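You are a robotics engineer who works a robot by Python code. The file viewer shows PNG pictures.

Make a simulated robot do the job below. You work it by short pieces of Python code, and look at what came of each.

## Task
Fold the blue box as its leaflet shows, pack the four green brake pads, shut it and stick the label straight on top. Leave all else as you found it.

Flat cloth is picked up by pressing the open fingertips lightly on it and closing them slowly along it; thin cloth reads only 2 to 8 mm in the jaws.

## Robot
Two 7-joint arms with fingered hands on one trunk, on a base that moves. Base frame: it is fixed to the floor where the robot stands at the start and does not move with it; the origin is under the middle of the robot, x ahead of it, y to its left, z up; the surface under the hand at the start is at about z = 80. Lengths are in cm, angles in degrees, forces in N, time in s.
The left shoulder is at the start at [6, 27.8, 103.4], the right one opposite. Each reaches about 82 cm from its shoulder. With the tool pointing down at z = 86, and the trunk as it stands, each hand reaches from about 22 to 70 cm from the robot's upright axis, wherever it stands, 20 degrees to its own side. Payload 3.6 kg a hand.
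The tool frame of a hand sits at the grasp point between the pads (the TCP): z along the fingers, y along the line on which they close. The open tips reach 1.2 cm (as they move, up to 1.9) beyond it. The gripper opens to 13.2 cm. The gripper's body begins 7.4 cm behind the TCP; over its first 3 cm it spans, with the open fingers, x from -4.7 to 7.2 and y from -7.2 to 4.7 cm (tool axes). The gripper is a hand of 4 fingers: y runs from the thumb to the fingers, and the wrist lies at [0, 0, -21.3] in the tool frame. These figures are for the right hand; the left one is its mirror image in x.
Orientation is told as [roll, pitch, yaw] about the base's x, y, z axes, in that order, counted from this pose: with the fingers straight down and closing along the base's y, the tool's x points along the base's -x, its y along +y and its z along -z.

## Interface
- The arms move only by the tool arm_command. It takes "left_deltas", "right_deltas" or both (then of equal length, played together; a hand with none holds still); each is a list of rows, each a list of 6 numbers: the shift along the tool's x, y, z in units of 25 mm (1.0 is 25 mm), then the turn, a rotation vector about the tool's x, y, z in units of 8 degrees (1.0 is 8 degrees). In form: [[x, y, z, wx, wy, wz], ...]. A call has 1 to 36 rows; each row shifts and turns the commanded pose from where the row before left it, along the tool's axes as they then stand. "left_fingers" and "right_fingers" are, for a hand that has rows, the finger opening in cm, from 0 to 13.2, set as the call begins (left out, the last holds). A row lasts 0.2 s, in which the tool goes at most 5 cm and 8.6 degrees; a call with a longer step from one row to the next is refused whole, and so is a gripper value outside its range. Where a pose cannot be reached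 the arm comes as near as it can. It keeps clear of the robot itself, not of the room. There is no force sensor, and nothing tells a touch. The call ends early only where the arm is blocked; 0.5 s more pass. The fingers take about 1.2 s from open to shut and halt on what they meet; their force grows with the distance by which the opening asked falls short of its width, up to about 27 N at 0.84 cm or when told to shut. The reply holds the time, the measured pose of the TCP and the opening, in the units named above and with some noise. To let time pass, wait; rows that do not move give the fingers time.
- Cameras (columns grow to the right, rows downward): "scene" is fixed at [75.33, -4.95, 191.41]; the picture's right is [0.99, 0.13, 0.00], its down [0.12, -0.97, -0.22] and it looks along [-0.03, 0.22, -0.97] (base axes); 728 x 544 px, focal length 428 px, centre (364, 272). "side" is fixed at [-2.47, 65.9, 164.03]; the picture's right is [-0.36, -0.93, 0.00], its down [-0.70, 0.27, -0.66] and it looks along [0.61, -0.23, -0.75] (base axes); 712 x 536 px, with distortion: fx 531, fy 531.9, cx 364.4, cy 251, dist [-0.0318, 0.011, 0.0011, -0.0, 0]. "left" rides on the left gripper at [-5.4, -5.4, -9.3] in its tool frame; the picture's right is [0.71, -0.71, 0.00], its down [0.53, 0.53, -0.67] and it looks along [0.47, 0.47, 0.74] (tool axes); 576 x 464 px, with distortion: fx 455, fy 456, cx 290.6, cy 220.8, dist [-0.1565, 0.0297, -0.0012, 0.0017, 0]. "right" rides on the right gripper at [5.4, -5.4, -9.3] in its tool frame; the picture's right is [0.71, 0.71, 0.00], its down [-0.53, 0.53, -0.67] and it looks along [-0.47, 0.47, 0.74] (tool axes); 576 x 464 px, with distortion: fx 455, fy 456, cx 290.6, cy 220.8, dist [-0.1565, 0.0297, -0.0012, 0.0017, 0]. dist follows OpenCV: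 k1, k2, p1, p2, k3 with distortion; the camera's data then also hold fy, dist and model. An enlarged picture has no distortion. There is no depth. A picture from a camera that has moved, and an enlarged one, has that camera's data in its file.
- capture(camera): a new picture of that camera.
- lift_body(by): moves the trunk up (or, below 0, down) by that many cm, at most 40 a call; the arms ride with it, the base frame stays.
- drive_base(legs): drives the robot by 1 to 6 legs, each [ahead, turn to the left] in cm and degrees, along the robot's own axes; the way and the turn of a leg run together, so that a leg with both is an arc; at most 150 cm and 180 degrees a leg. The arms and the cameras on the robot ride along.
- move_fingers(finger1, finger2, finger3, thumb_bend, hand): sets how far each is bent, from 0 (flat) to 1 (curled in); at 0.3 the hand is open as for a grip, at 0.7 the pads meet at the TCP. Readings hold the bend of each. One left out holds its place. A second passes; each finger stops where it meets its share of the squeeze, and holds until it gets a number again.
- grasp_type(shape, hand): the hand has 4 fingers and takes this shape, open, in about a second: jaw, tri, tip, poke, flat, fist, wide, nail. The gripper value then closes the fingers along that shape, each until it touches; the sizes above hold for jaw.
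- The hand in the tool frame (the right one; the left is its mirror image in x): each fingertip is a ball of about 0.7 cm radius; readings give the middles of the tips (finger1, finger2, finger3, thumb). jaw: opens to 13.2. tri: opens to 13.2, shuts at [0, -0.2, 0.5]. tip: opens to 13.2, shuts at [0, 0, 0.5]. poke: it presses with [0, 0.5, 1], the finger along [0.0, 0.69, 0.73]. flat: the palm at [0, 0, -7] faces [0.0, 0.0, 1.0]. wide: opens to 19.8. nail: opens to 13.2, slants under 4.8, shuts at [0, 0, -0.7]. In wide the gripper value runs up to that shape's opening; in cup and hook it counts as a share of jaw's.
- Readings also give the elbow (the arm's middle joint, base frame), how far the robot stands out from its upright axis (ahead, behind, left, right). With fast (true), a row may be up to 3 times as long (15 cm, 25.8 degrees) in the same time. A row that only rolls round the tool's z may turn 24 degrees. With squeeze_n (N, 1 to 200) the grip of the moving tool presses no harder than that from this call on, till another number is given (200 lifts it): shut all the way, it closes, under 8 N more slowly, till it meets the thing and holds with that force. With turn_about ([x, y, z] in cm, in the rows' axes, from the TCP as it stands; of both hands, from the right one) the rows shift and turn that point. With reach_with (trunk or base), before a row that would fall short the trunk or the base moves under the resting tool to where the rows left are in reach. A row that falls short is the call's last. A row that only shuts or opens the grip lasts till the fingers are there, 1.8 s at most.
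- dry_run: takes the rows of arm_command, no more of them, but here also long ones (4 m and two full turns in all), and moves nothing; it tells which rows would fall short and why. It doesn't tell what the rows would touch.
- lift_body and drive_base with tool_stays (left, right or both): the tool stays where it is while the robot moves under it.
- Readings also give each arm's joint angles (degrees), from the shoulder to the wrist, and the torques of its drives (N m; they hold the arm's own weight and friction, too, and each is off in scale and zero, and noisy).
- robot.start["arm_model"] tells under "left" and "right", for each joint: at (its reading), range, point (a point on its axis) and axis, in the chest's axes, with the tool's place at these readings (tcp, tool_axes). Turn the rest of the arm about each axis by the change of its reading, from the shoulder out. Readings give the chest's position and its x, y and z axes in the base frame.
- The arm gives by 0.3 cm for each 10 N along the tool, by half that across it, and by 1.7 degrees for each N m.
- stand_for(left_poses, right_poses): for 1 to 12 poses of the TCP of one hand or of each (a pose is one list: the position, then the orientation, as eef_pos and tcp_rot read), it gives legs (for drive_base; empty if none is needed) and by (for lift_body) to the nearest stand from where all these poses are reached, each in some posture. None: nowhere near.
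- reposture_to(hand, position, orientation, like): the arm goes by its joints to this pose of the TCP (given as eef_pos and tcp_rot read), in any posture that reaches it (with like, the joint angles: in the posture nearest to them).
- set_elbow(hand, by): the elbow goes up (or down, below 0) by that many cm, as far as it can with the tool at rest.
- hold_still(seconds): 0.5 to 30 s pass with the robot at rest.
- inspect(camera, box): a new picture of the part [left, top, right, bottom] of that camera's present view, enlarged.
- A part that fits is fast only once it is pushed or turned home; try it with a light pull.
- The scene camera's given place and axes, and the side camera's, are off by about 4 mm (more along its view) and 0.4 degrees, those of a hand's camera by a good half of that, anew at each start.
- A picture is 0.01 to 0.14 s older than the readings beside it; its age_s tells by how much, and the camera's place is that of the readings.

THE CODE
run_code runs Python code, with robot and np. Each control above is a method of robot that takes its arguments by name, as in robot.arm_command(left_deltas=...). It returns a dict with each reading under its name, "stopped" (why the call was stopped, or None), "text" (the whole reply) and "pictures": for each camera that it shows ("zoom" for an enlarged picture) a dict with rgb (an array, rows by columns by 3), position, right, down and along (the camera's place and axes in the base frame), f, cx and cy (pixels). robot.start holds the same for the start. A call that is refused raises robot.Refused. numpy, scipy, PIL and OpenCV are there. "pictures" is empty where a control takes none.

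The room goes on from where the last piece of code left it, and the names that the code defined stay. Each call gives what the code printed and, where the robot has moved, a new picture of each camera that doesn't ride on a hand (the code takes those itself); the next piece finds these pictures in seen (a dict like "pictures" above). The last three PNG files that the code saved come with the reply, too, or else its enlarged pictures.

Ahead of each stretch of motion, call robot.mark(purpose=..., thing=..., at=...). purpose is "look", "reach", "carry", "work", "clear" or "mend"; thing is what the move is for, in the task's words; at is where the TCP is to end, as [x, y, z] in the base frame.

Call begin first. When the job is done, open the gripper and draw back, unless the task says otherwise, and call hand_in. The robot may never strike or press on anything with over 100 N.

Request:
begin()

```text
The code runs in /workdir/runs/start0.
time: 0.0
left_eef_pos: [32.85, 35.25, 102.72]
left_tcp_rot: [0.0, 0.0, 0.0]
left_gripper_width: 13.19
left_shape: jaw
left_bend: [0.3, 0.3, 0.3, 0.3]
left_fingertips: [[-7.33, 0.05, 0.55], [0.01, 7.29, 0.5], [7.26, 0.03, 0.44], [0.04, -7.29, 0.49]]
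left_joint angles: [73.4, 89.5, -26.2, 121.2, -59.6, 115.2, -30.2]
left_joint torques: [7.12, 5.54, 6.03, -2.39, 0.11, 0.05, 0.04]
left_elbow: [17.62, 56.04, 110.33]
right_eef_pos: [45.29, 5.98, 92.76]
right_tcp_rot: [-0.1, 0.1, 0.0]
right_gripper_width: 13.2
right_shape: jaw
right_bend: [0.3, 0.3, 0.3, 0.3]
right_fingertips: [[7.23, 0.01, 0.55], [-0.01, 7.19, 0.49], [-7.26, 0.0, 0.52], [0.03, -7.23, 0.56]]
right_joint angles: [93.8, 6.5, -44.4, 69.8, 74.1, -115.2, -13.7]
right_joint torques: [13.39, 3.87, 3.05, 2.64, 0.08, -0.02, -0.06]
right_elbow: [36.4, -19.1, 102.87]
trunk travel left (down, up): [-30.0, 37.6]
robot x, y, heading: [-0.07, 0.23, 0.1]
stands out: [53.3, 25.0, 62.8, 35.2]
chest position: [2.11, -0.02, 102.15]
chest axes: [[0.9954, 0.0, -0.0963], [0.0, 1.0, -0.0001], [0.0963, 0.0001, 0.9954]]
at 0 s; pictures: scene, side
```

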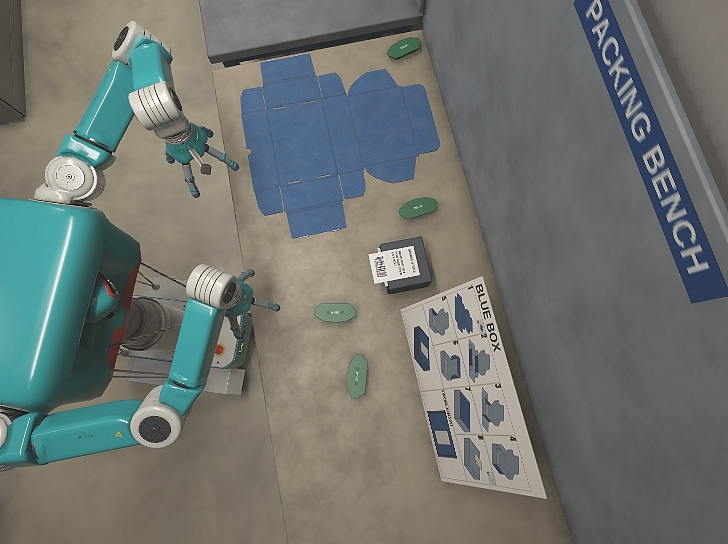

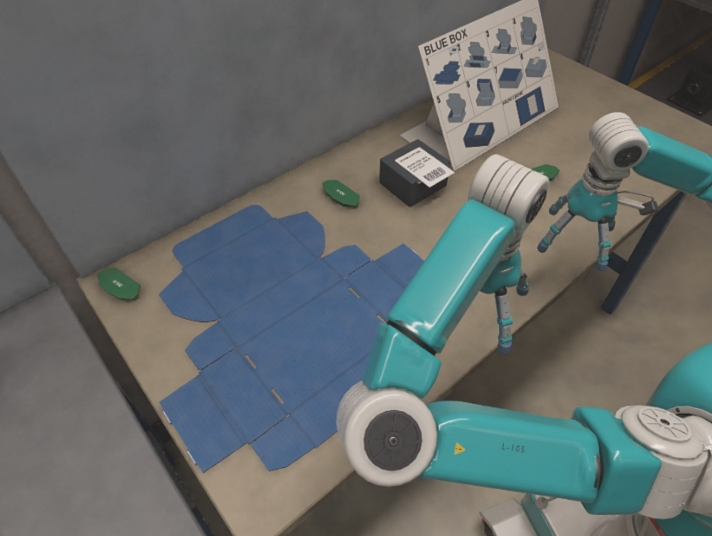

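```python
from PIL import Image
import json
print(robot.start.keys())
print(json.dumps({k:v for k,v in robot.start.items() if k not in('pictures','text')},default=str)[:6000])
r=robot.inspect(camera='side',box=[410,0,570,170]); 
print(r.keys()); print({k:(v if k!='rgb' else v.shape) for k,v in r['pictures']['zoom'].items()})
Image.fromarray(r['pictures']['zoom']['rgb']).save('a.png')
r=robot.inspect(camera='scene',box=[390,270,560,505]); 
Image.fromarray(np.rot90(r['pictures']['zoom']['rgb'])).save('b.png')
r=robot.inspect(camera='scene',box=[225,30,455,250]); 
Image.fromarray(r['pictures']['zoom']['rgb']).save('c.png')
```

```text
dict_keys(['stopped', 'text', 'time', 'left_eef_pos', 'left_tcp_rot', 'left_gripper_width', 'left_shape', 'left_bend', 'left_fingertips', 'left_joint angles', 'left_joint torques', 'left_elbow', 'right_eef_pos', 'right_tcp_rot', 'right_gripper_width', 'right_shape', 'right_bend', 'right_fingertips', 'right_joint angles', 'right_joint torques', 'right_elbow', 'trunk travel left (down, up)', 'robot x, y, heading', 'stands out', 'chest position', 'chest axes', 'pictures', 'arm_model'])
{"stopped": null, "time": 0.0, "left_eef_pos": [32.85, 35.25, 102.72], "left_tcp_rot": [0.0, 0.0, 0.0], "left_gripper_width": 13.19, "left_shape": "jaw", "left_bend": [0.3, 0.3, 0.3, 0.3], "left_fingertips": [[-7.33, 0.05, 0.55], [0.01, 7.29, 0.5], [7.26, 0.03, 0.44], [0.04, -7.29, 0.49]], "left_joint angles": [73.4, 89.5, -26.2, 121.2, -59.6, 115.2, -30.2], "left_joint torques": [7.12, 5.54, 6.03, -2.39, 0.11, 0.05, 0.04], "left_elbow": [17.62, 56.04, 110.33], "right_eef_pos": [45.29, 5.98, 92.76], "right_tcp_rot": [-0.1, 0.1, 0.0], "right_gripper_width": 13.2, "right_shape": "jaw", "right_bend": [0.3, 0.3, 0.3, 0.3], "right_fingertips": [[7.23, 0.01, 0.55], [-0.01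, 7.19, 0.49], [-7.26, 0.0, 0.52], [0.03, -7.23, 0.56]], "right_joint angles": [93.8, 6.5, -44.4, 69.8, 74.1, -115.2, -13.7], "right_joint torques": [13.39, 3.87, 3.05, 2.64, 0.08, -0.02, -0.06], "right_elbow": [36.4, -19.1, 102.87], "trunk travel left (down, up)": [-30.0, 37.6], "robot x, y, heading": [-0.07, 0.23, 0.1], "stands out": [53.3, 25.0, 62.8, 35.2], "chest position": [2.11, -0.02, 102.15], "chest axes": [[0.9954, 0.0, -0.0963], [0.0, 1.0, -0.0001], [0.0963, 0.0001, 0.9954]], "arm_model": {"left": {"at": [73.44, 89.49, -26.18, 121.24, -59.62, 115.24, -30.18], "range": [[-66.0, 170.0], [-23.0, 147.0], [-147.0, 147.0], [2.0, 144.0], [-164.0, 164.0], [-115.0, 115.0], [-172.0, 172.0]], "point": [[1.89, 21.45, 0.14], [3.82, 27.83, 1.52], [6.54, 36.59, 3.38], [14.82, 56.01, 9.68], [20.34, 50.61, 15.5], [28.4, 35.3, 24.67], [28.93, 35.3, 19.19]], "axis": [[0.0003, -0.9553, -0.2956], [0.2842, -0.2833, 0.916], [-0.2913, -0.9357, -0.1991], [0.6943, -0.0636, -0.7168], [-0.4116, 0.782, -0.4681], [0.8604, 0.5028, 0.0834], [-0.0964, -0.0001, 0.9954]], "slides": [false, false, false, false, false, false, false], "tcp": [30.45, 35.3, 3.48], "tool_axes": [[-0.9954, -0.0001, -0.0964], [-0.0001, 1.0, 0.0001], [0.0964, 0.0001, -0.9954]]}, "right": {"at": [93.81, 6.5, -44.39, 69.81, 74.12, -115.2, -13.68], "range": [[-66.0, 170.0], [-23.0, 147.0], [-147.0, 147.0], [2.0, 144.0], [-164.0, 164.0], [-115.0, 115.0], [-172.0, 172.0]], "point": [[1.89, -21.46, 0.14], [3.9, -27.63, 2.19], [13.07, -25.8, 2.27], [33.97, -18.98, 3.83], [38.42, -11.21, 7.47], [41.78, 6.01, 16.16], [42.31, 6.01, 10.68]], "axis": [[-0.0003, -0.9554, 0.2955], [0.0673, -0.2948, -0.9532], [0.9805, 0.1964, 0.0085], [0.0849, -0.462, 0.8828], [0.172, 0.8795, 0.4437], [0.9672, -0.2362, 0.0933], [0.0959, -0.0007, -0.9954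]], "slides": [false, false, false, false, false, false, false], "tcp": [43.83, 6.0, -5.04], "tool_axes": [[-0.9954, -0.0002, -0.0959], [-0.0002, 1.0, -0.0007], [0.0959, -0.0007, -0.9954]]}}}
dict_keys(['stopped', 'text', '3.12 times; it has an f, cx and cy of its own', 'pictures'])
{'position': array([ -2.47,  65.9 , 164.03]), 'right': array([-0.356 , -0.9345,  0.    ]), 'down': array([-0.7042,  0.2683, -0.6573]), 'along': array([ 0.6143, -0.234 , -0.7536]), 'f': 1655.6, 'cx': -39.6, 'cy': 791.2, 'age_s': 0.017, 'rgb': (539, 712, 3)}
at 0 s; pictures: a.png, b.png, c.png
```

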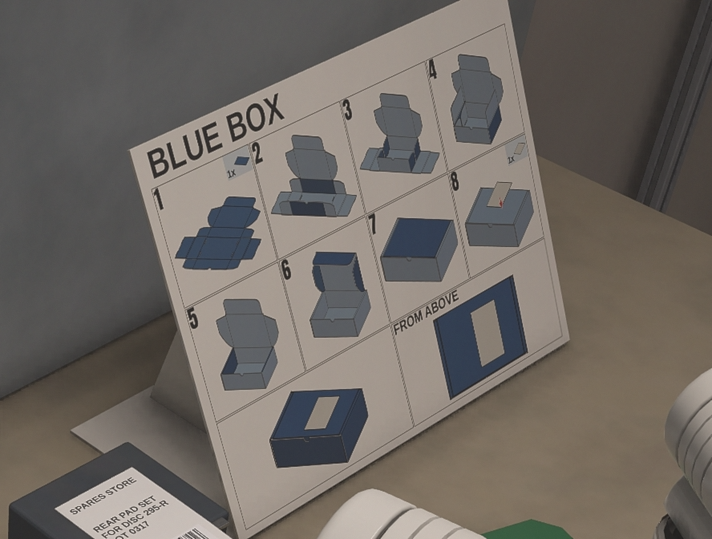

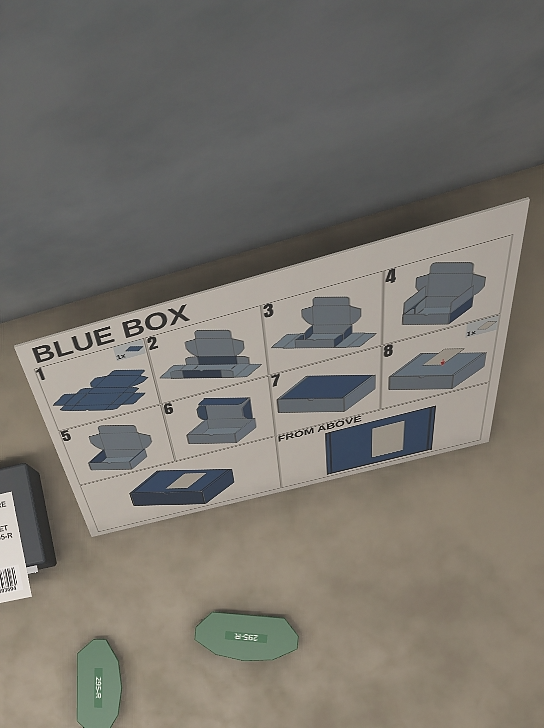

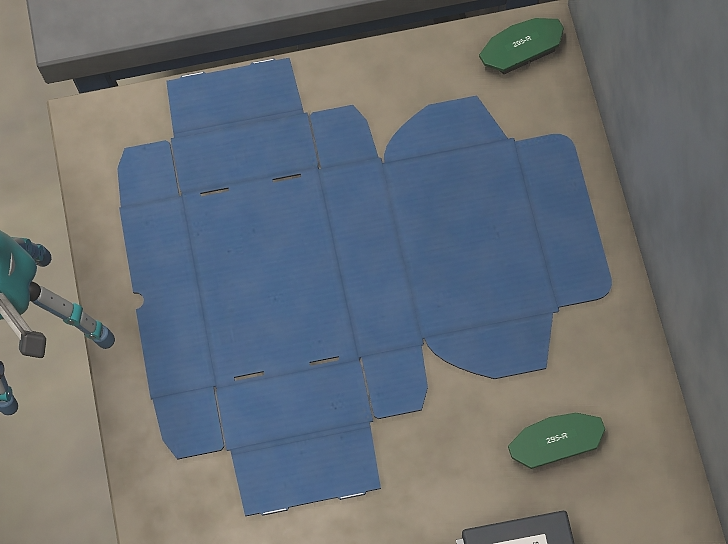

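```python
def zoom(cam,box,name=None):
    r=robot.inspect(camera=cam,box=box); p=r['pictures']['zoom']
    if name: Image.fromarray(p['rgb']).save(name)
    return p
p=zoom('side',[425,25,505,95],'a.png')
p=zoom('side',[480,5,560,90],'b.png')
p=zoom('side',[435,65,555,160],'c.png')
```

```text
at 0 s; pictures: a.png, b.png, c.png
```

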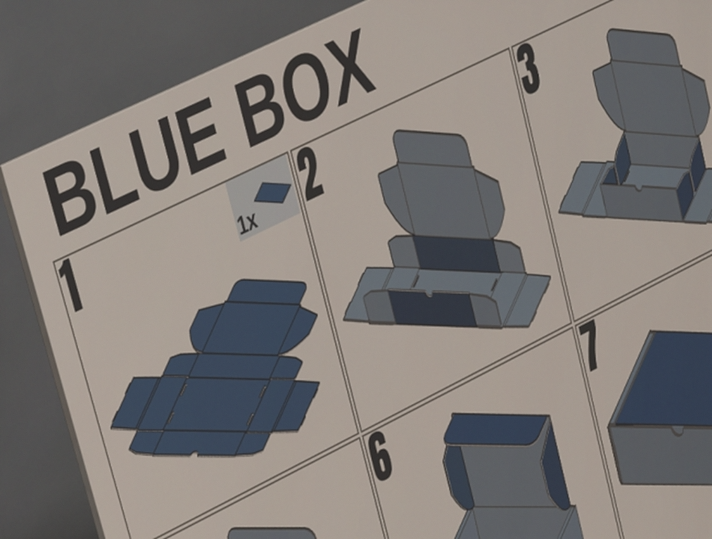

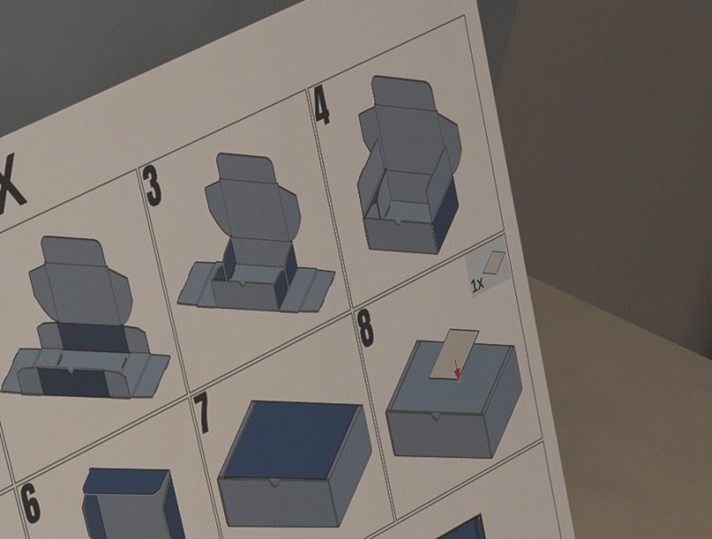

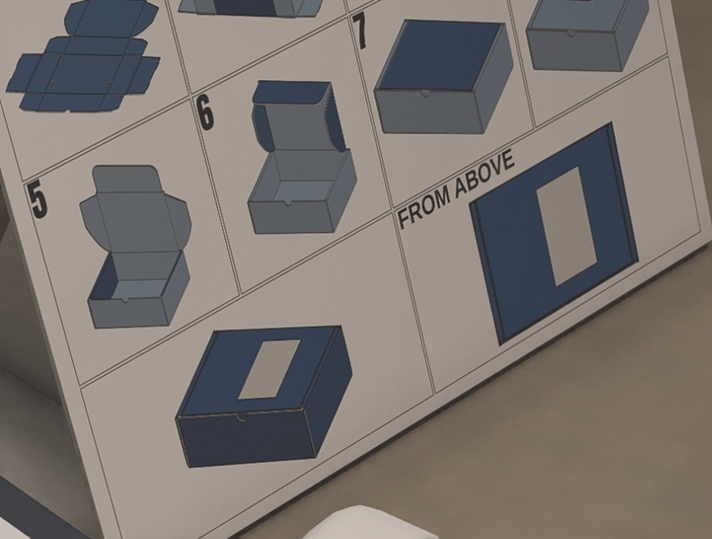

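```python
import cv2
from scipy.spatial.transform import Rotation as Rot
np.set_printoptions(precision=2,suppress=True,linewidth=160)
def proj(p,P):
    P=np.asarray(P,float); d=P-np.array(p['position'])
    x=d@np.array(p['right']); y=d@np.array(p['down']); z=d@np.array(p['along'])
    x=x/z;y=y/z
    if 'dist' in p and p['dist'] is not None:
        k1,k2,p1,p2,k3=p['dist']; r2=x*x+y*y; k=1+k1*r2+k2*r2*r2+k3*r2**3
        x,y=x*k+2*p1*x*y+p2*(r2+2*x*x), y*k+p1*(r2+2*y*y)+2*p2*x*y
    return np.stack([p['f']*x+p['cx'],p.get('fy',p['f'])*y+p['cy']],-1)
def ray(p,uv):
    u,v=uv; x=(u-p['cx'])/p['f']; y=(v-p['cy'])/p.get('fy',p['f'])
    if 'dist' in p and p['dist'] is not None:
        q=cv2.undistortPoints(np.array([[[x,y]]],float),np.eye(3),np.array(p['dist'],float))[0,0]; x,y=q
    d=x*np.array(p['right'])+y*np.array(p['down'])+np.array(p['along'])
    return np.array(p['position'],float),d/np.linalg.norm(d)
def onz(p,uv,z):
    o,d=ray(p,uv); return o+d*(z-o[2])/d[2]
def tri(*obs):
    A=np.zeros((3,3));b=np.zeros(3)
    rs=[ray(p,uv) for p,uv in obs]
    for o,d in rs:
        M=np.eye(3)-np.outer(d,d);A+=M;b+=M@o
    X=np.linalg.solve(A,b)
    return X,[round(float(np.linalg.norm(np.cross(X-o,d))),2) for o,d in rs]
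def ortho(p,x0,x1,y0,y1,z,s=12):
    # picture: up = +x, left=+y
    xs=np.arange(x1,x0,-1/s); ys=np.arange(y1,y0,-1/s)
    X,Y=np.meshgrid(xs,ys,indexing='ij'); P=np.stack([X,Y,np.full_like(X,z)],-1)
    uv=proj(p,P).astype(np.float32)
    return cv2.remap(p['rgb'],uv[...,0],uv[...,1],cv2.INTER_CUBIC)
print({k:(v if k!='rgb' else v.shape) for k,v in robot.start['pictures']['scene'].items()})
print({k:(v if k!='rgb' else v.shape) for k,v in robot.start['pictures']['side'].items()})
S0=zoom('scene',[225,30,455,250]); D0=zoom('side',[140,190,440,480],'a.png')
Image.fromarray(S0['rgb']).save('b.png')
L=zoom('scene',[355,220,445,300],'c.png')
```

```text
{'position': array([ 75.33,  -4.95, 191.41]), 'right': array([0.99, 0.13, 0.  ]), 'down': array([ 0.12, -0.97, -0.22]), 'along': array([-0.03,  0.22, -0.97]), 'f': 428.3, 'cx': 364.0, 'cy': 272.0, 'age_s': 0.035, 'rgb': (544, 728, 3)}
{'position': array([ -2.47,  65.9 , 164.03]), 'right': array([-0.36, -0.93,  0.  ]), 'down': array([-0.7 ,  0.27, -0.66]), 'along': array([ 0.61, -0.23, -0.75]), 'f': 531.0, 'cx': 364.4, 'cy': 251.0, 'fy': 531.9, 'dist': array([-0.03,  0.01,  0.  , -0.  ,  0.  ]), 'model': 'radial', 'age_s': 0.017, 'rgb': (536, 712, 3)}
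at 0 s; pictures: a.png, b.png, c.png
```

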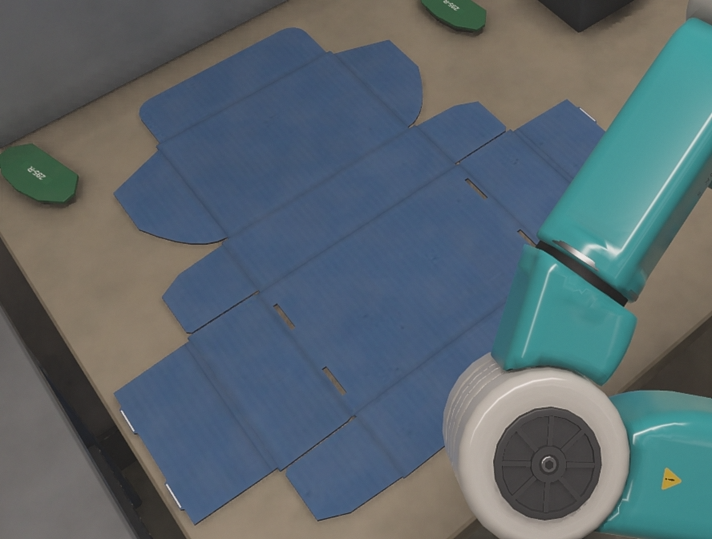

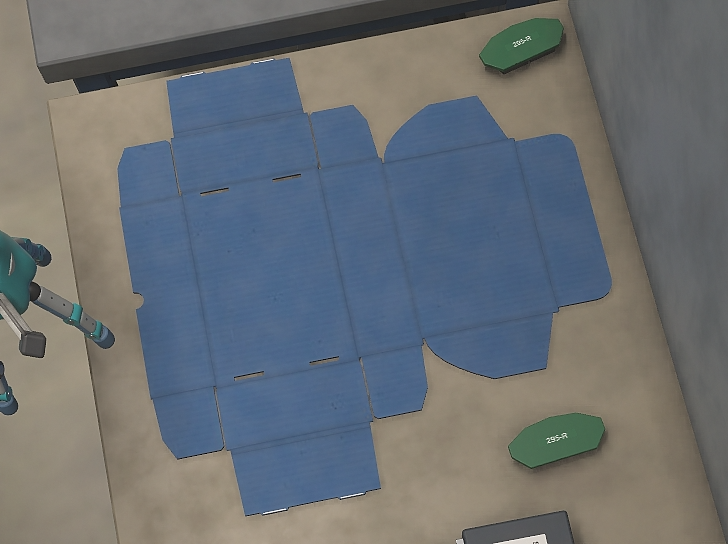

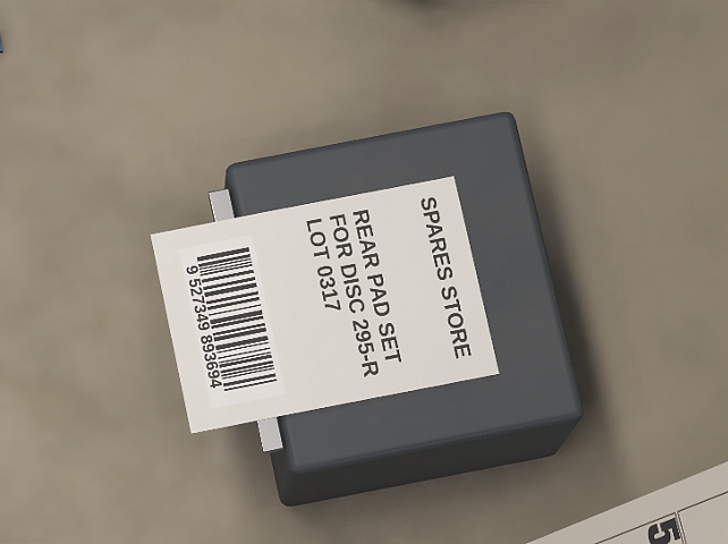

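```python
np.set_printoptions(precision=4)
print({k:(v if k!='rgb' else v.shape) for k,v in S0.items()})
r=robot.capture(camera='scene'); print({k:(v if k!='rgb' else v.shape) for k,v in r['pictures']['scene'].items()})
np.set_printoptions(precision=2)
pairs={'L inner corner front':((167,82),(195,523)),'L inner corner back':((290,58),(115,394)),'R inner back':((381,489),(568,100)),
'LF ear tip':((124,148),(320,520)),'lid wing L':((476,96),(114,193)),'lid wing R':((546,368),(388,41)),'back ear L':((353,105),(162,296)),'back ear R':((421,411),(477,102))}
for k,(a,b) in pairs.items(): print(k,*tri((S0,a),(D0,b)), onz(S0,a,80.2), onz(D0,b,80.2))
def grid(im,x0,x1,y0,y1,s,step=5):
    im=np.ascontiguousarray(im)
    for x in np.arange(np.ceil(x0/step)*step,x1,step):
        v=int(round((x1-x)*s)); cv2.line(im,(0,v),(12,v),(255,255,0),1); cv2.putText(im,'%g'%x,(14,v+4),0,0.4,(255,255,0),1)
        for y in np.arange(np.ceil(y0/step)*step,y1,step):
            cv2.circle(im,(int(round((y1-y)*s)),v),1,(255,255,0),-1)
    for y in np.arange(np.ceil(y0/step)*step,y1,step):
        u=int(round((y1-y)*s)); cv2.putText(im,'%g'%y,(u-8,12),0,0.4,(255,255,0),1)
    return im
b=(32,98,20,88)
Image.fromarray(grid(ortho(S0,*b,80.2,15),*b,15)).save('a.png')
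Image.fromarray(grid(ortho(D0,*b,80.2,15),*b,15)).save('b.png')
SA=zoom('scene',[180,0,600,544])
b=(30,110,-40,95)
Image.fromarray(grid(ortho(SA,*b,80.2,8),*b,8,10)).save('c.png')
```

```text
{'position': array([ 75.33,  -4.95, 191.41]), 'right': array([0.9919, 0.1273, 0.    ]), 'down': array([ 0.1241, -0.9668, -0.2236]), 'along': array([-0.0285,  0.2218, -0.9747]), 'f': 1059.0, 'cx': 423.3, 'cy': 598.4, 'age_s': 0.035, 'rgb': (544, 728, 3)}
{'position': array([ 75.33,  -4.95, 191.41]), 'right': array([0.9919, 0.1273, 0.    ]), 'down': array([ 0.1241, -0.9668, -0.2236]), 'along': array([-0.0285,  0.2218, -0.9747]), 'f': 428.3, 'cx': 364.0, 'cy': 272.0, 'age_s': 0.035, 'rgb': (544, 728, 3)}
L inner corner front [32.84 79.67 80.18] [0.49, 0.49] [33.05 80.15 80.2 ] [32.48 79.28 80.2 ]
L inner corner back [47.06 84.7  80.16] [0.65, 0.65] [47.33 85.39 80.2 ] [46.53 84.16 80.2 ]
R inner back [65.46 31.62 79.94] [0.63, 0.63] [65.87 32.05 80.2 ] [64.76 31.31 80.2 ]
LF ear tip [29.37 69.93 80.31] [0.57, 0.57] [29.61 70.53 80.2 ] [29.02 69.51 80.2 ]
lid wing L [70.18 82.08 80.41] [0.66, 0.66] [70.46 82.98 80.2 ] [69.75 81.59 80.2 ]
lid wing R [82.12 48.22 80.02] [0.63, 0.63] [82.47 48.72 80.2 ] [81.34 47.85 80.2 ]
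back ear L [55.67 79.1  80.36] [0.58, 0.58] [55.89 79.85 80.2 ] [55.31 78.67 80.2 ]
back ear R [68.78 41.43 79.96] [0.47, 0.47] [69.07 41.74 80.2 ] [68.19 41.18 80.2 ]
at 0 s; pictures: a.png, b.png, c.png
```

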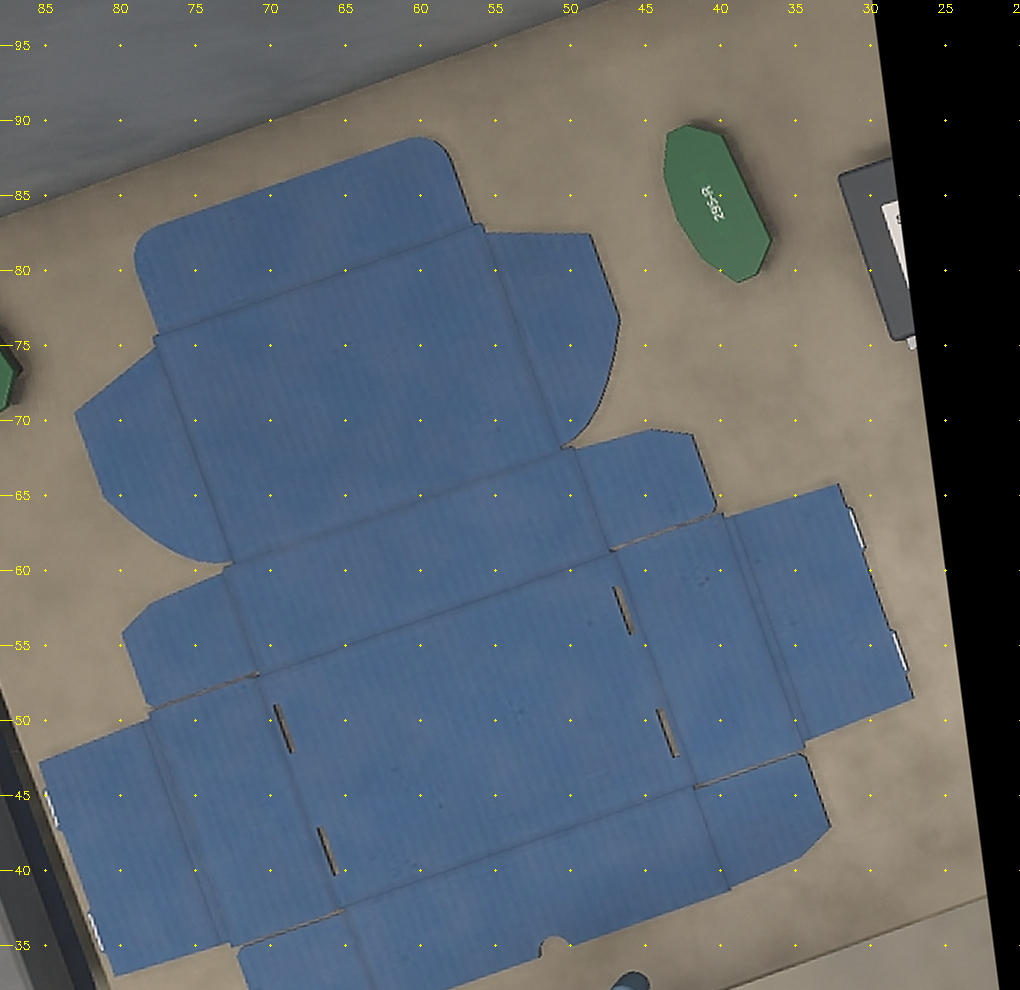

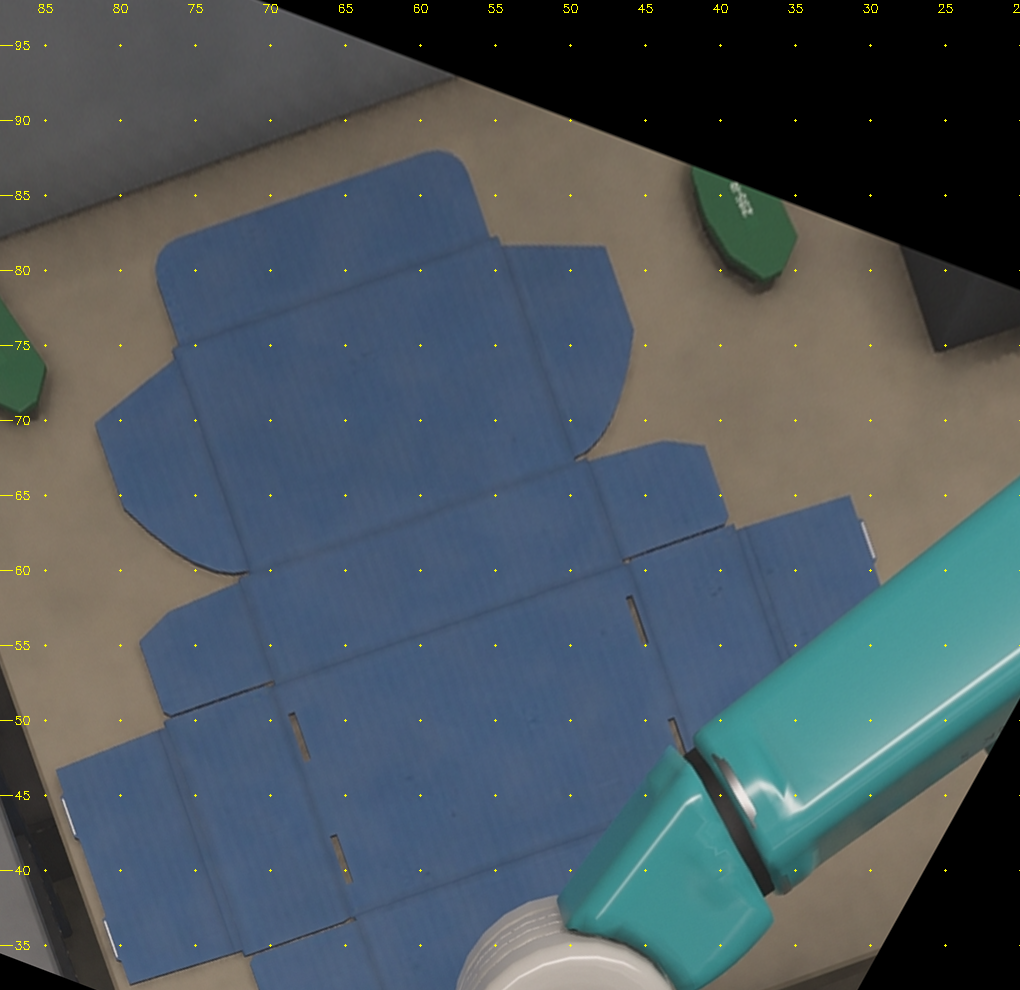

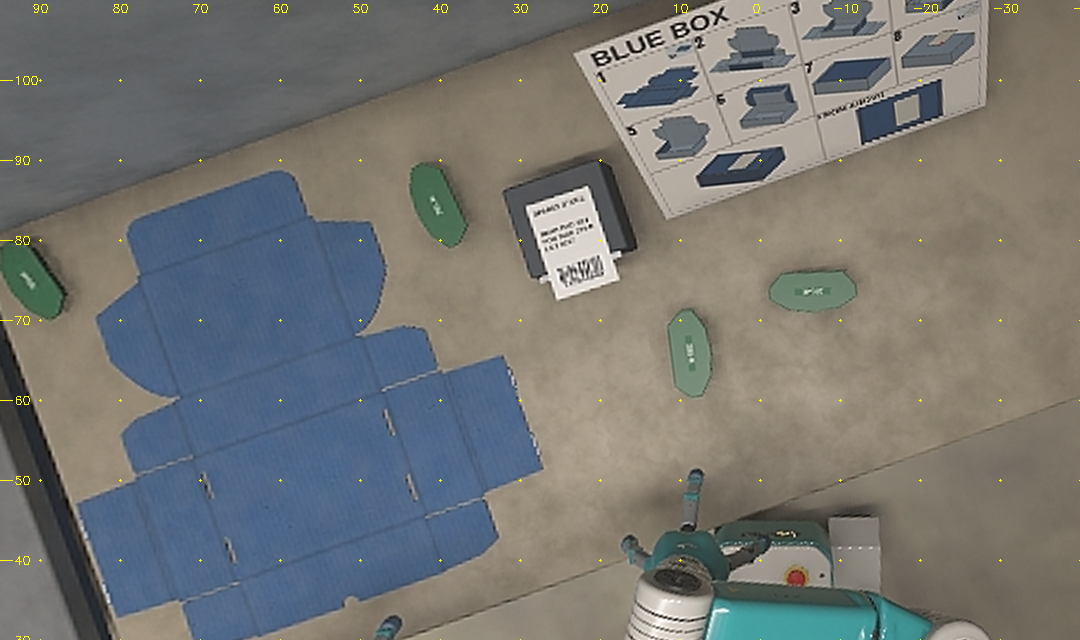

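```python
def cap(cam,name=None):
    r=robot.capture(camera=cam); p=r['pictures'][cam]
    if name: Image.fromarray(p['rgb']).save(name)
    return p
pl=cap('left'); pr=cap('right')
Image.fromarray(np.hstack([pl['rgb'],pr['rgb']])).save('a.png')
z1=zoom('side',[525,170,665,280],'b.png')
z2=zoom('scene',[150,110,260,205],'c.png')
print({k:(v if k!='rgb' else v.shape) for k,v in pl.items()})
```

```text
{'position': array([ 38.11,  30.02, 111.81]), 'right': array([-0.71, -0.71,  0.  ]), 'down': array([-0.52,  0.53,  0.67]), 'along': array([-0.47,  0.47, -0.74]), 'f': 455.0, 'cx': 290.6, 'cy': 220.8, 'fy': 456.0, 'dist': array([-0.16,  0.03, -0.  ,  0.  ,  0.  ]), 'model': 'radial', 'age_s': 0.039, 'rgb': (464, 576, 3)}
at 0 s; pictures: a.png, b.png, c.png
```

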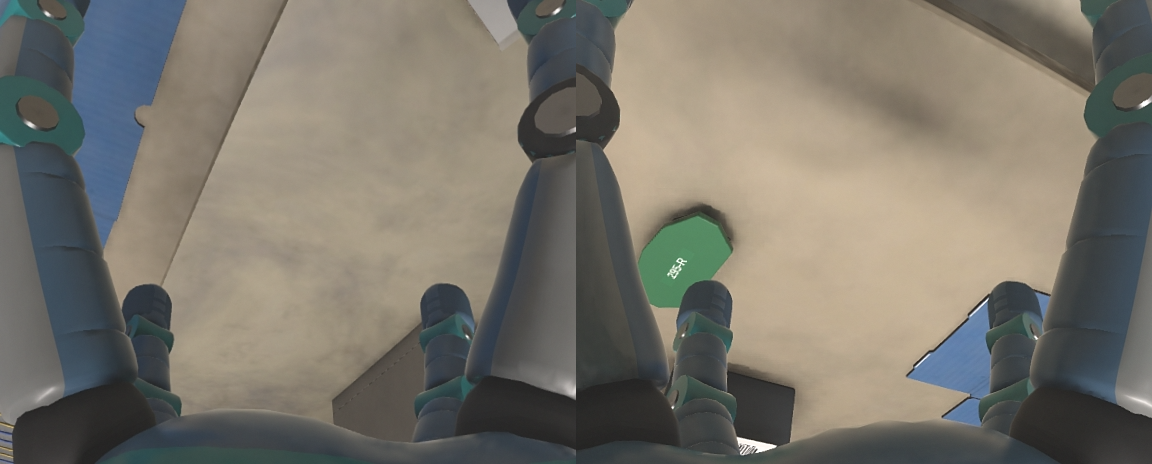

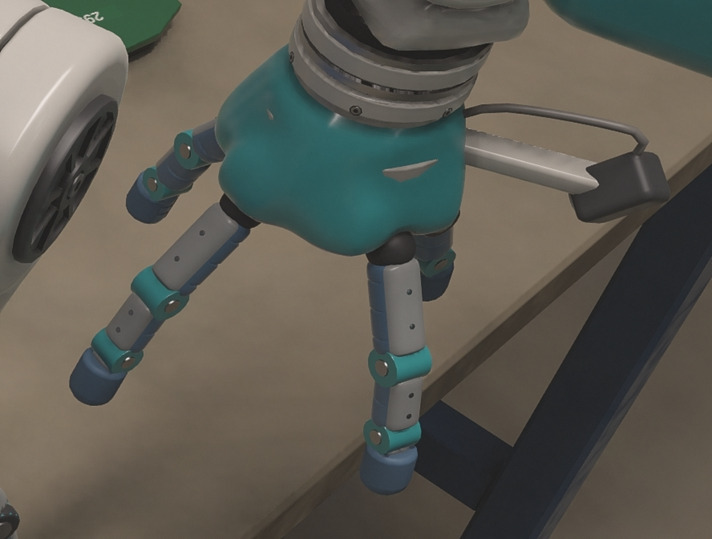

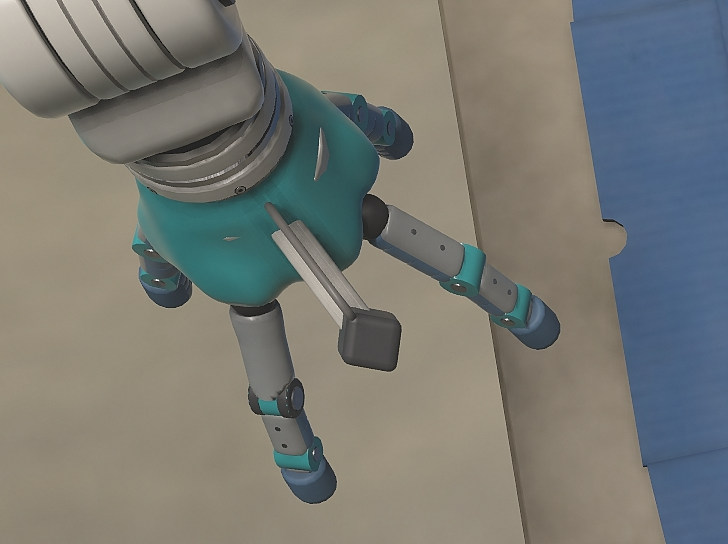

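```python
def frame(c,yaw):
    a=np.radians(yaw); R=np.array([[np.cos(a),-np.sin(a),0],[np.sin(a),np.cos(a),0],[0,0,1]]); return np.array([c[0],c[1],0.]),R
def orthoF(ps,F,u0,u1,v0,v1,z,s=20,step=1):
    us=np.arange(u1,u0,-1/s); vs=np.arange(v1,v0,-1/s)
    U,V=np.meshgrid(us,vs,indexing='ij'); P=np.stack([U,V,np.full_like(U,z)],-1)@F[1].T+F[0]
    out=np.zeros(U.shape+(3,),np.uint8)
    for p in ps:
        uv=proj(p,P).astype(np.float32); h,w=p['rgb'].shape[:2]
        m=(uv[...,0]>1)&(uv[...,0]<w-2)&(uv[...,1]>1)&(uv[...,1]<h-2)
        im=cv2.remap(p['rgb'],uv[...,0],uv[...,1],cv2.INTER_CUBIC); out[m]=im[m]
    return out
tiles=[zoom('scene',[x,y,x+120,y+90]) for x in (225,335) for y in (40,110,170)]
F0=frame((49.28,56.17),19.45)
b=(-18,42,-30,30)
im=orthoF(tiles,F0,*b,80.2,18)
g=im.astype(float); g=np.clip((g-60)*2.2,0,255).astype(np.uint8)
Image.fromarray(grid(g,*b,18)).save('a.png')
p=zoom('left',[60,40,220,170],'b.png')
p=zoom('right',[310,270,490,420],'c.png')
```

```text
at 0 s; pictures: a.png, b.png, c.png
```

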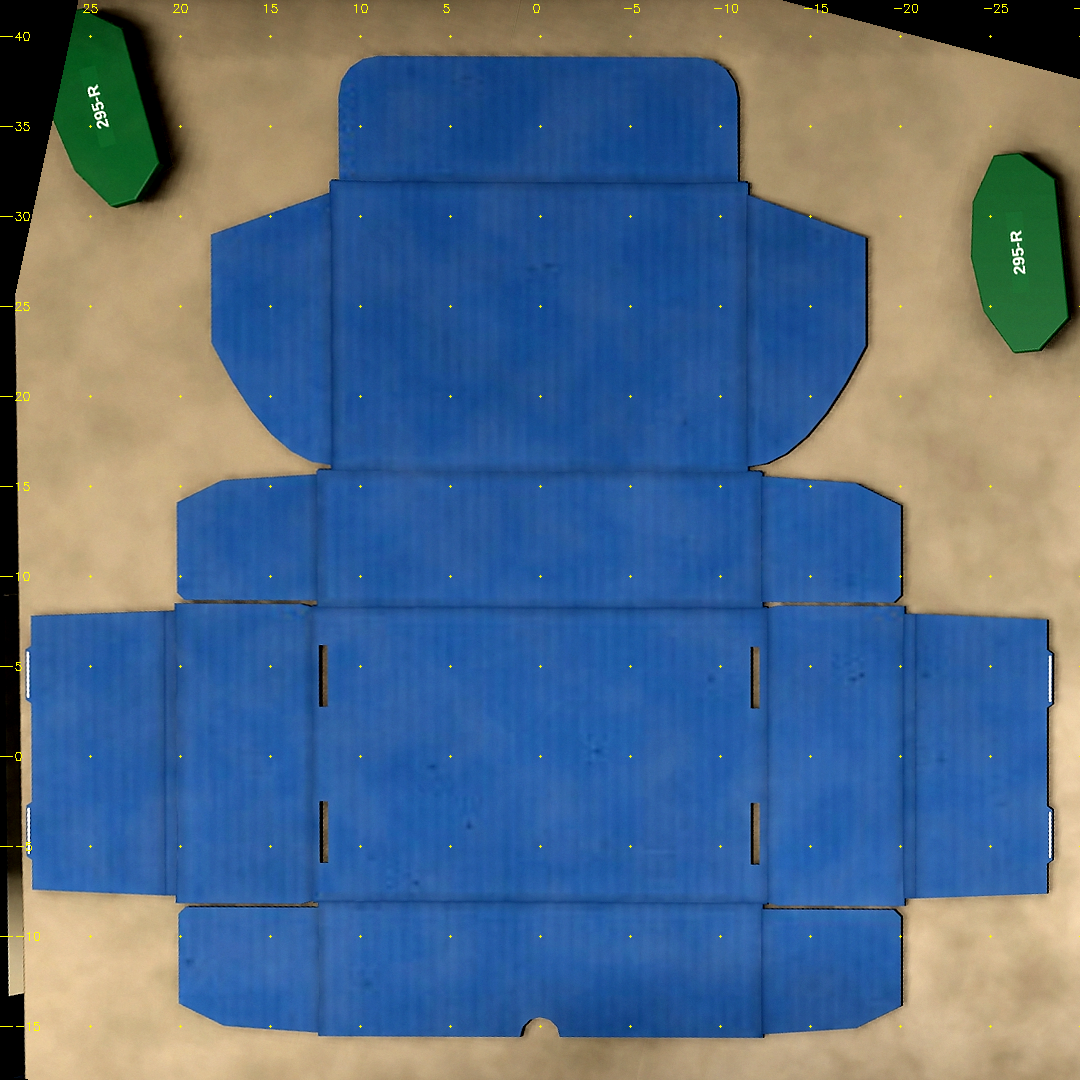

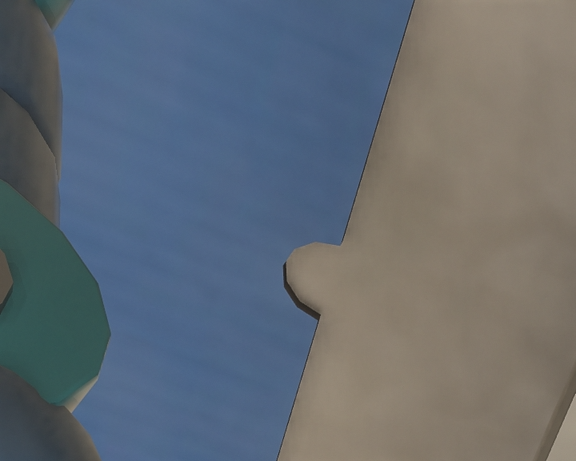

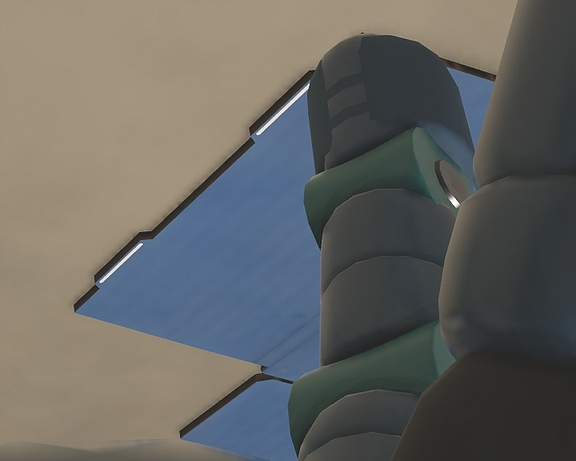

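```python
p1=zoom('scene',[0,170,280,480],'a.png')
p2=zoom('side',[380,180,712,536],'b.png')
def toB(F,P): return (np.asarray(P,float)-F[0])@F[1]
def toW(F,P): return np.asarray(P,float)@F[1].T+F[0]
sc=cap('scene'); sd=cap('side')
for n,uv,z in [('base front',(252,335),25),('base front',(252,335),15),('lidar',(244,382),20),('chest front',(140,258),105),('chest front',(140,258),115),('edge',(231,180),80),('edge',(286,530),80),('corner',(213,72),80),('wall',(423,32),80),('wall',(570,540),80)]:
    P=onz(sc,uv,z); print(n,P,toB(F0,P))
for n,uv in [('padL',(404,48)),('padM',(418,208)),('padR1',(335,312)),('padR2',(357,376))]:
    P=onz(sc,uv,81.7); print(n,P,toB(F0,P))
P=onz(sc,(394,265),87); print('label',P,toB(F0,P))
import inspect as _i
print([m for m in dir(robot) if not m.startswith('_')])
```

```text
base front [30.8  2.7 25. ] [-35.23 -44.27  25.  ]
base front [28.12  3.16 15.  ] [-37.6  -42.94  15.  ]
lidar [ 29.74 -15.27  20.  ] [-42.22 -60.86  20.  ]
chest front [ 26.08  11.74 105.  ] [-36.67 -34.17 105.  ]
chest front [ 31.78   9.81 115.  ] [-31.94 -37.89 115.  ]
edge [31.67 41.93 80.  ] [-21.35  -7.56  80.  ]
edge [ 61.83 -43.49  80.  ] [-21.35 -98.15  80.  ]
corner [19.5  75.49 80.  ] [-21.65  28.14  80.  ]
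wall [80.39 97.5  80.  ] [43.1  28.61 80.  ]
wall [127.93 -37.13  80.  ] [  43.09 -114.16   80.  ]
padL [75.23 89.61 81.7 ] [35.61 22.89 81.7 ]
padM [84.42 39.61 81.7 ] [ 27.62 -27.32  81.7 ]
padR1 [66.07  8.59 81.7 ] [ -0.02 -50.45  81.7 ]
padR2 [73.78 -6.55 81.7 ] [  2.21 -67.3   81.7 ]
label [79.52 21.56 87.  ] [ 16.99 -42.71  87.  ]
['Refused', 'start']
at 0 s; pictures: a.png, b.png
```

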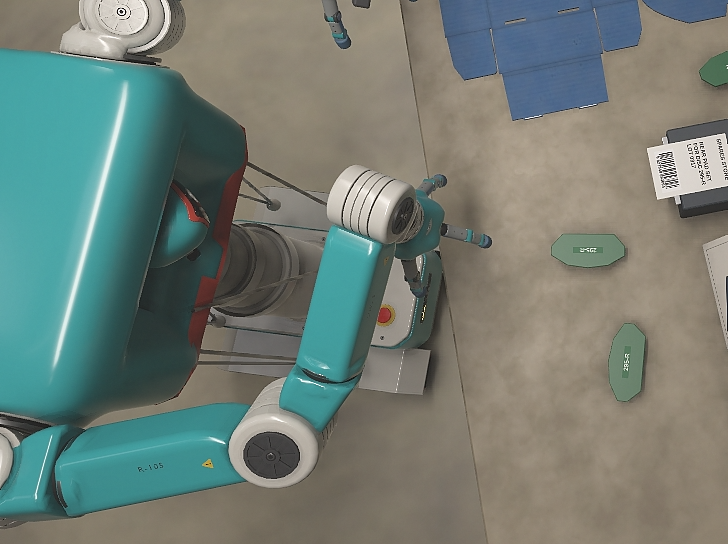

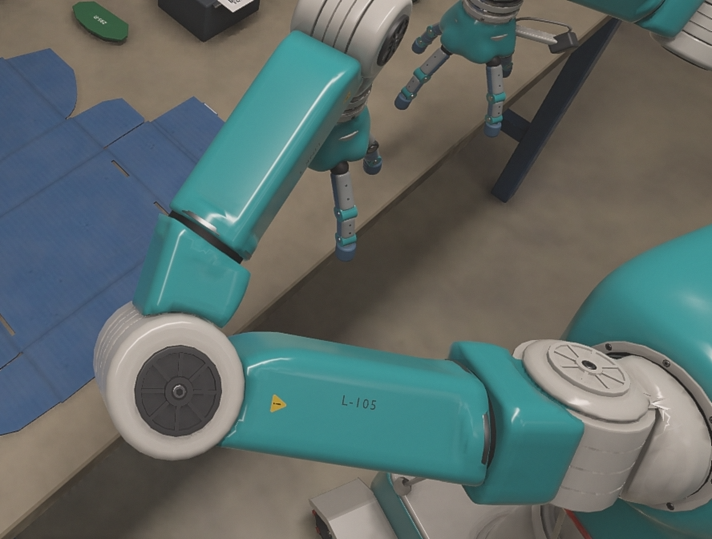

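```python
from scipy.optimize import least_squares
AM=robot.start['arm_model']
R0=np.diag([-1.,1,-1])
def rpy2R(rpy): return Rot.from_euler('xyz',rpy,degrees=True).as_matrix()@R0
def R2rpy(R): return Rot.from_matrix(R@R0.T).as_euler('xyz',degrees=True)
def fk(h,q):
    m=AM[h]; T=np.eye(4); pts=[]
    for i in range(7):
        a=np.array(m['axis'][i]);a/=np.linalg.norm(a); p=np.array(m['point'][i])
        pts.append(T[:3,:3]@p+T[:3,3])
        Ri=Rot.from_rotvec(a*np.radians(q[i]-m['at'][i])).as_matrix()
        Ti=np.eye(4);Ti[:3,:3]=Ri;Ti[:3,3]=p-Ri@p; T=T@Ti
    return T[:3,:3]@np.array(m['tcp'])+T[:3,3], T[:3,:3]@np.array(m['tool_axes']).T, np.array(pts)
def ik(h,P,R,chest,q0,w=0.002):
    cp,cR=chest; Pc=cR.T@(np.array(P)-cp); Rc=cR.T@R
    rg=np.array(AM[h]['range']); q0=np.clip(q0,rg[:,0]+1e-3,rg[:,1]-1e-3)
    def f(q):
        p,Rr,_=fk(h,q); return np.r_[p-Pc, Rot.from_matrix(Rr@Rc.T).as_rotvec()*30, w*(q-q0)]
    s=least_squares(f,q0,bounds=(rg[:,0],rg[:,1]),max_nfev=60)
    e=f(s.x); pts=fk(h,s.x)[2]@cR.T+cp
    return s.x,np.linalg.norm(e[:6]),pts
st=robot.start
ch=(np.array(st['chest position']),np.array(st['chest axes']).T)
for h in('left','right'):
    p,R,pts=fk(h,st[h+'_joint angles']); print(ch[1]@p+ch[0],R2rpy(ch[1]@R)); print(pts@ch[1].T+ch[0])
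    print(np.linalg.norm(pts[3]-pts[1]),np.linalg.norm(pts[5]-pts[3]))
p1=zoom('side',[0,230,330,536],'a.png')
p2=zoom('scene',[0,0,300,200],'b.png')
print(robot.stand_for(left_poses=[list(toW(F0,(-16,3,81)))+[0,0,19.45],list(toW(F0,(18,16,81)))+[0,0,19.45],list(toW(F0,(0,29,81)))+[0,0,19.45]],right_poses=[list(toW(F0,(0,-3,81)))+[0,0,19.45]]*3)['text'])
```

```text
[ 32.76  35.28 102.66] [-0.06  0.05  0.03]
[[  4.    21.43 102.11]
 [  6.06  27.81 103.29]
 [  8.94  36.57 104.88]
 [ 17.79  55.99 110.35]
 [ 23.85  50.6  115.6 ]
 [ 32.78  35.3  123.95]
 [ 32.78  35.3  118.45]]
31.332060188888907 28.94858555610986
[45.26  5.97 92.9 ] [-0.06  0.02  0.01]
[[  4.   -21.48 102.11]
 [  6.2  -27.65 103.96]
 [ 15.34 -25.82 103.15]
 [ 36.29 -19.   102.69]
 [ 41.07 -11.23 105.88]
 [ 45.26   5.99 114.2 ]
 [ 45.26   5.99 108.69]]
31.332363401661787 28.94002585566516
legs: [[0.0, 71.6], [47.43, 0.0], [0.0, -71.6]]
by: 10.0
at 0 s; pictures: scene, side, a.png, b.png
```

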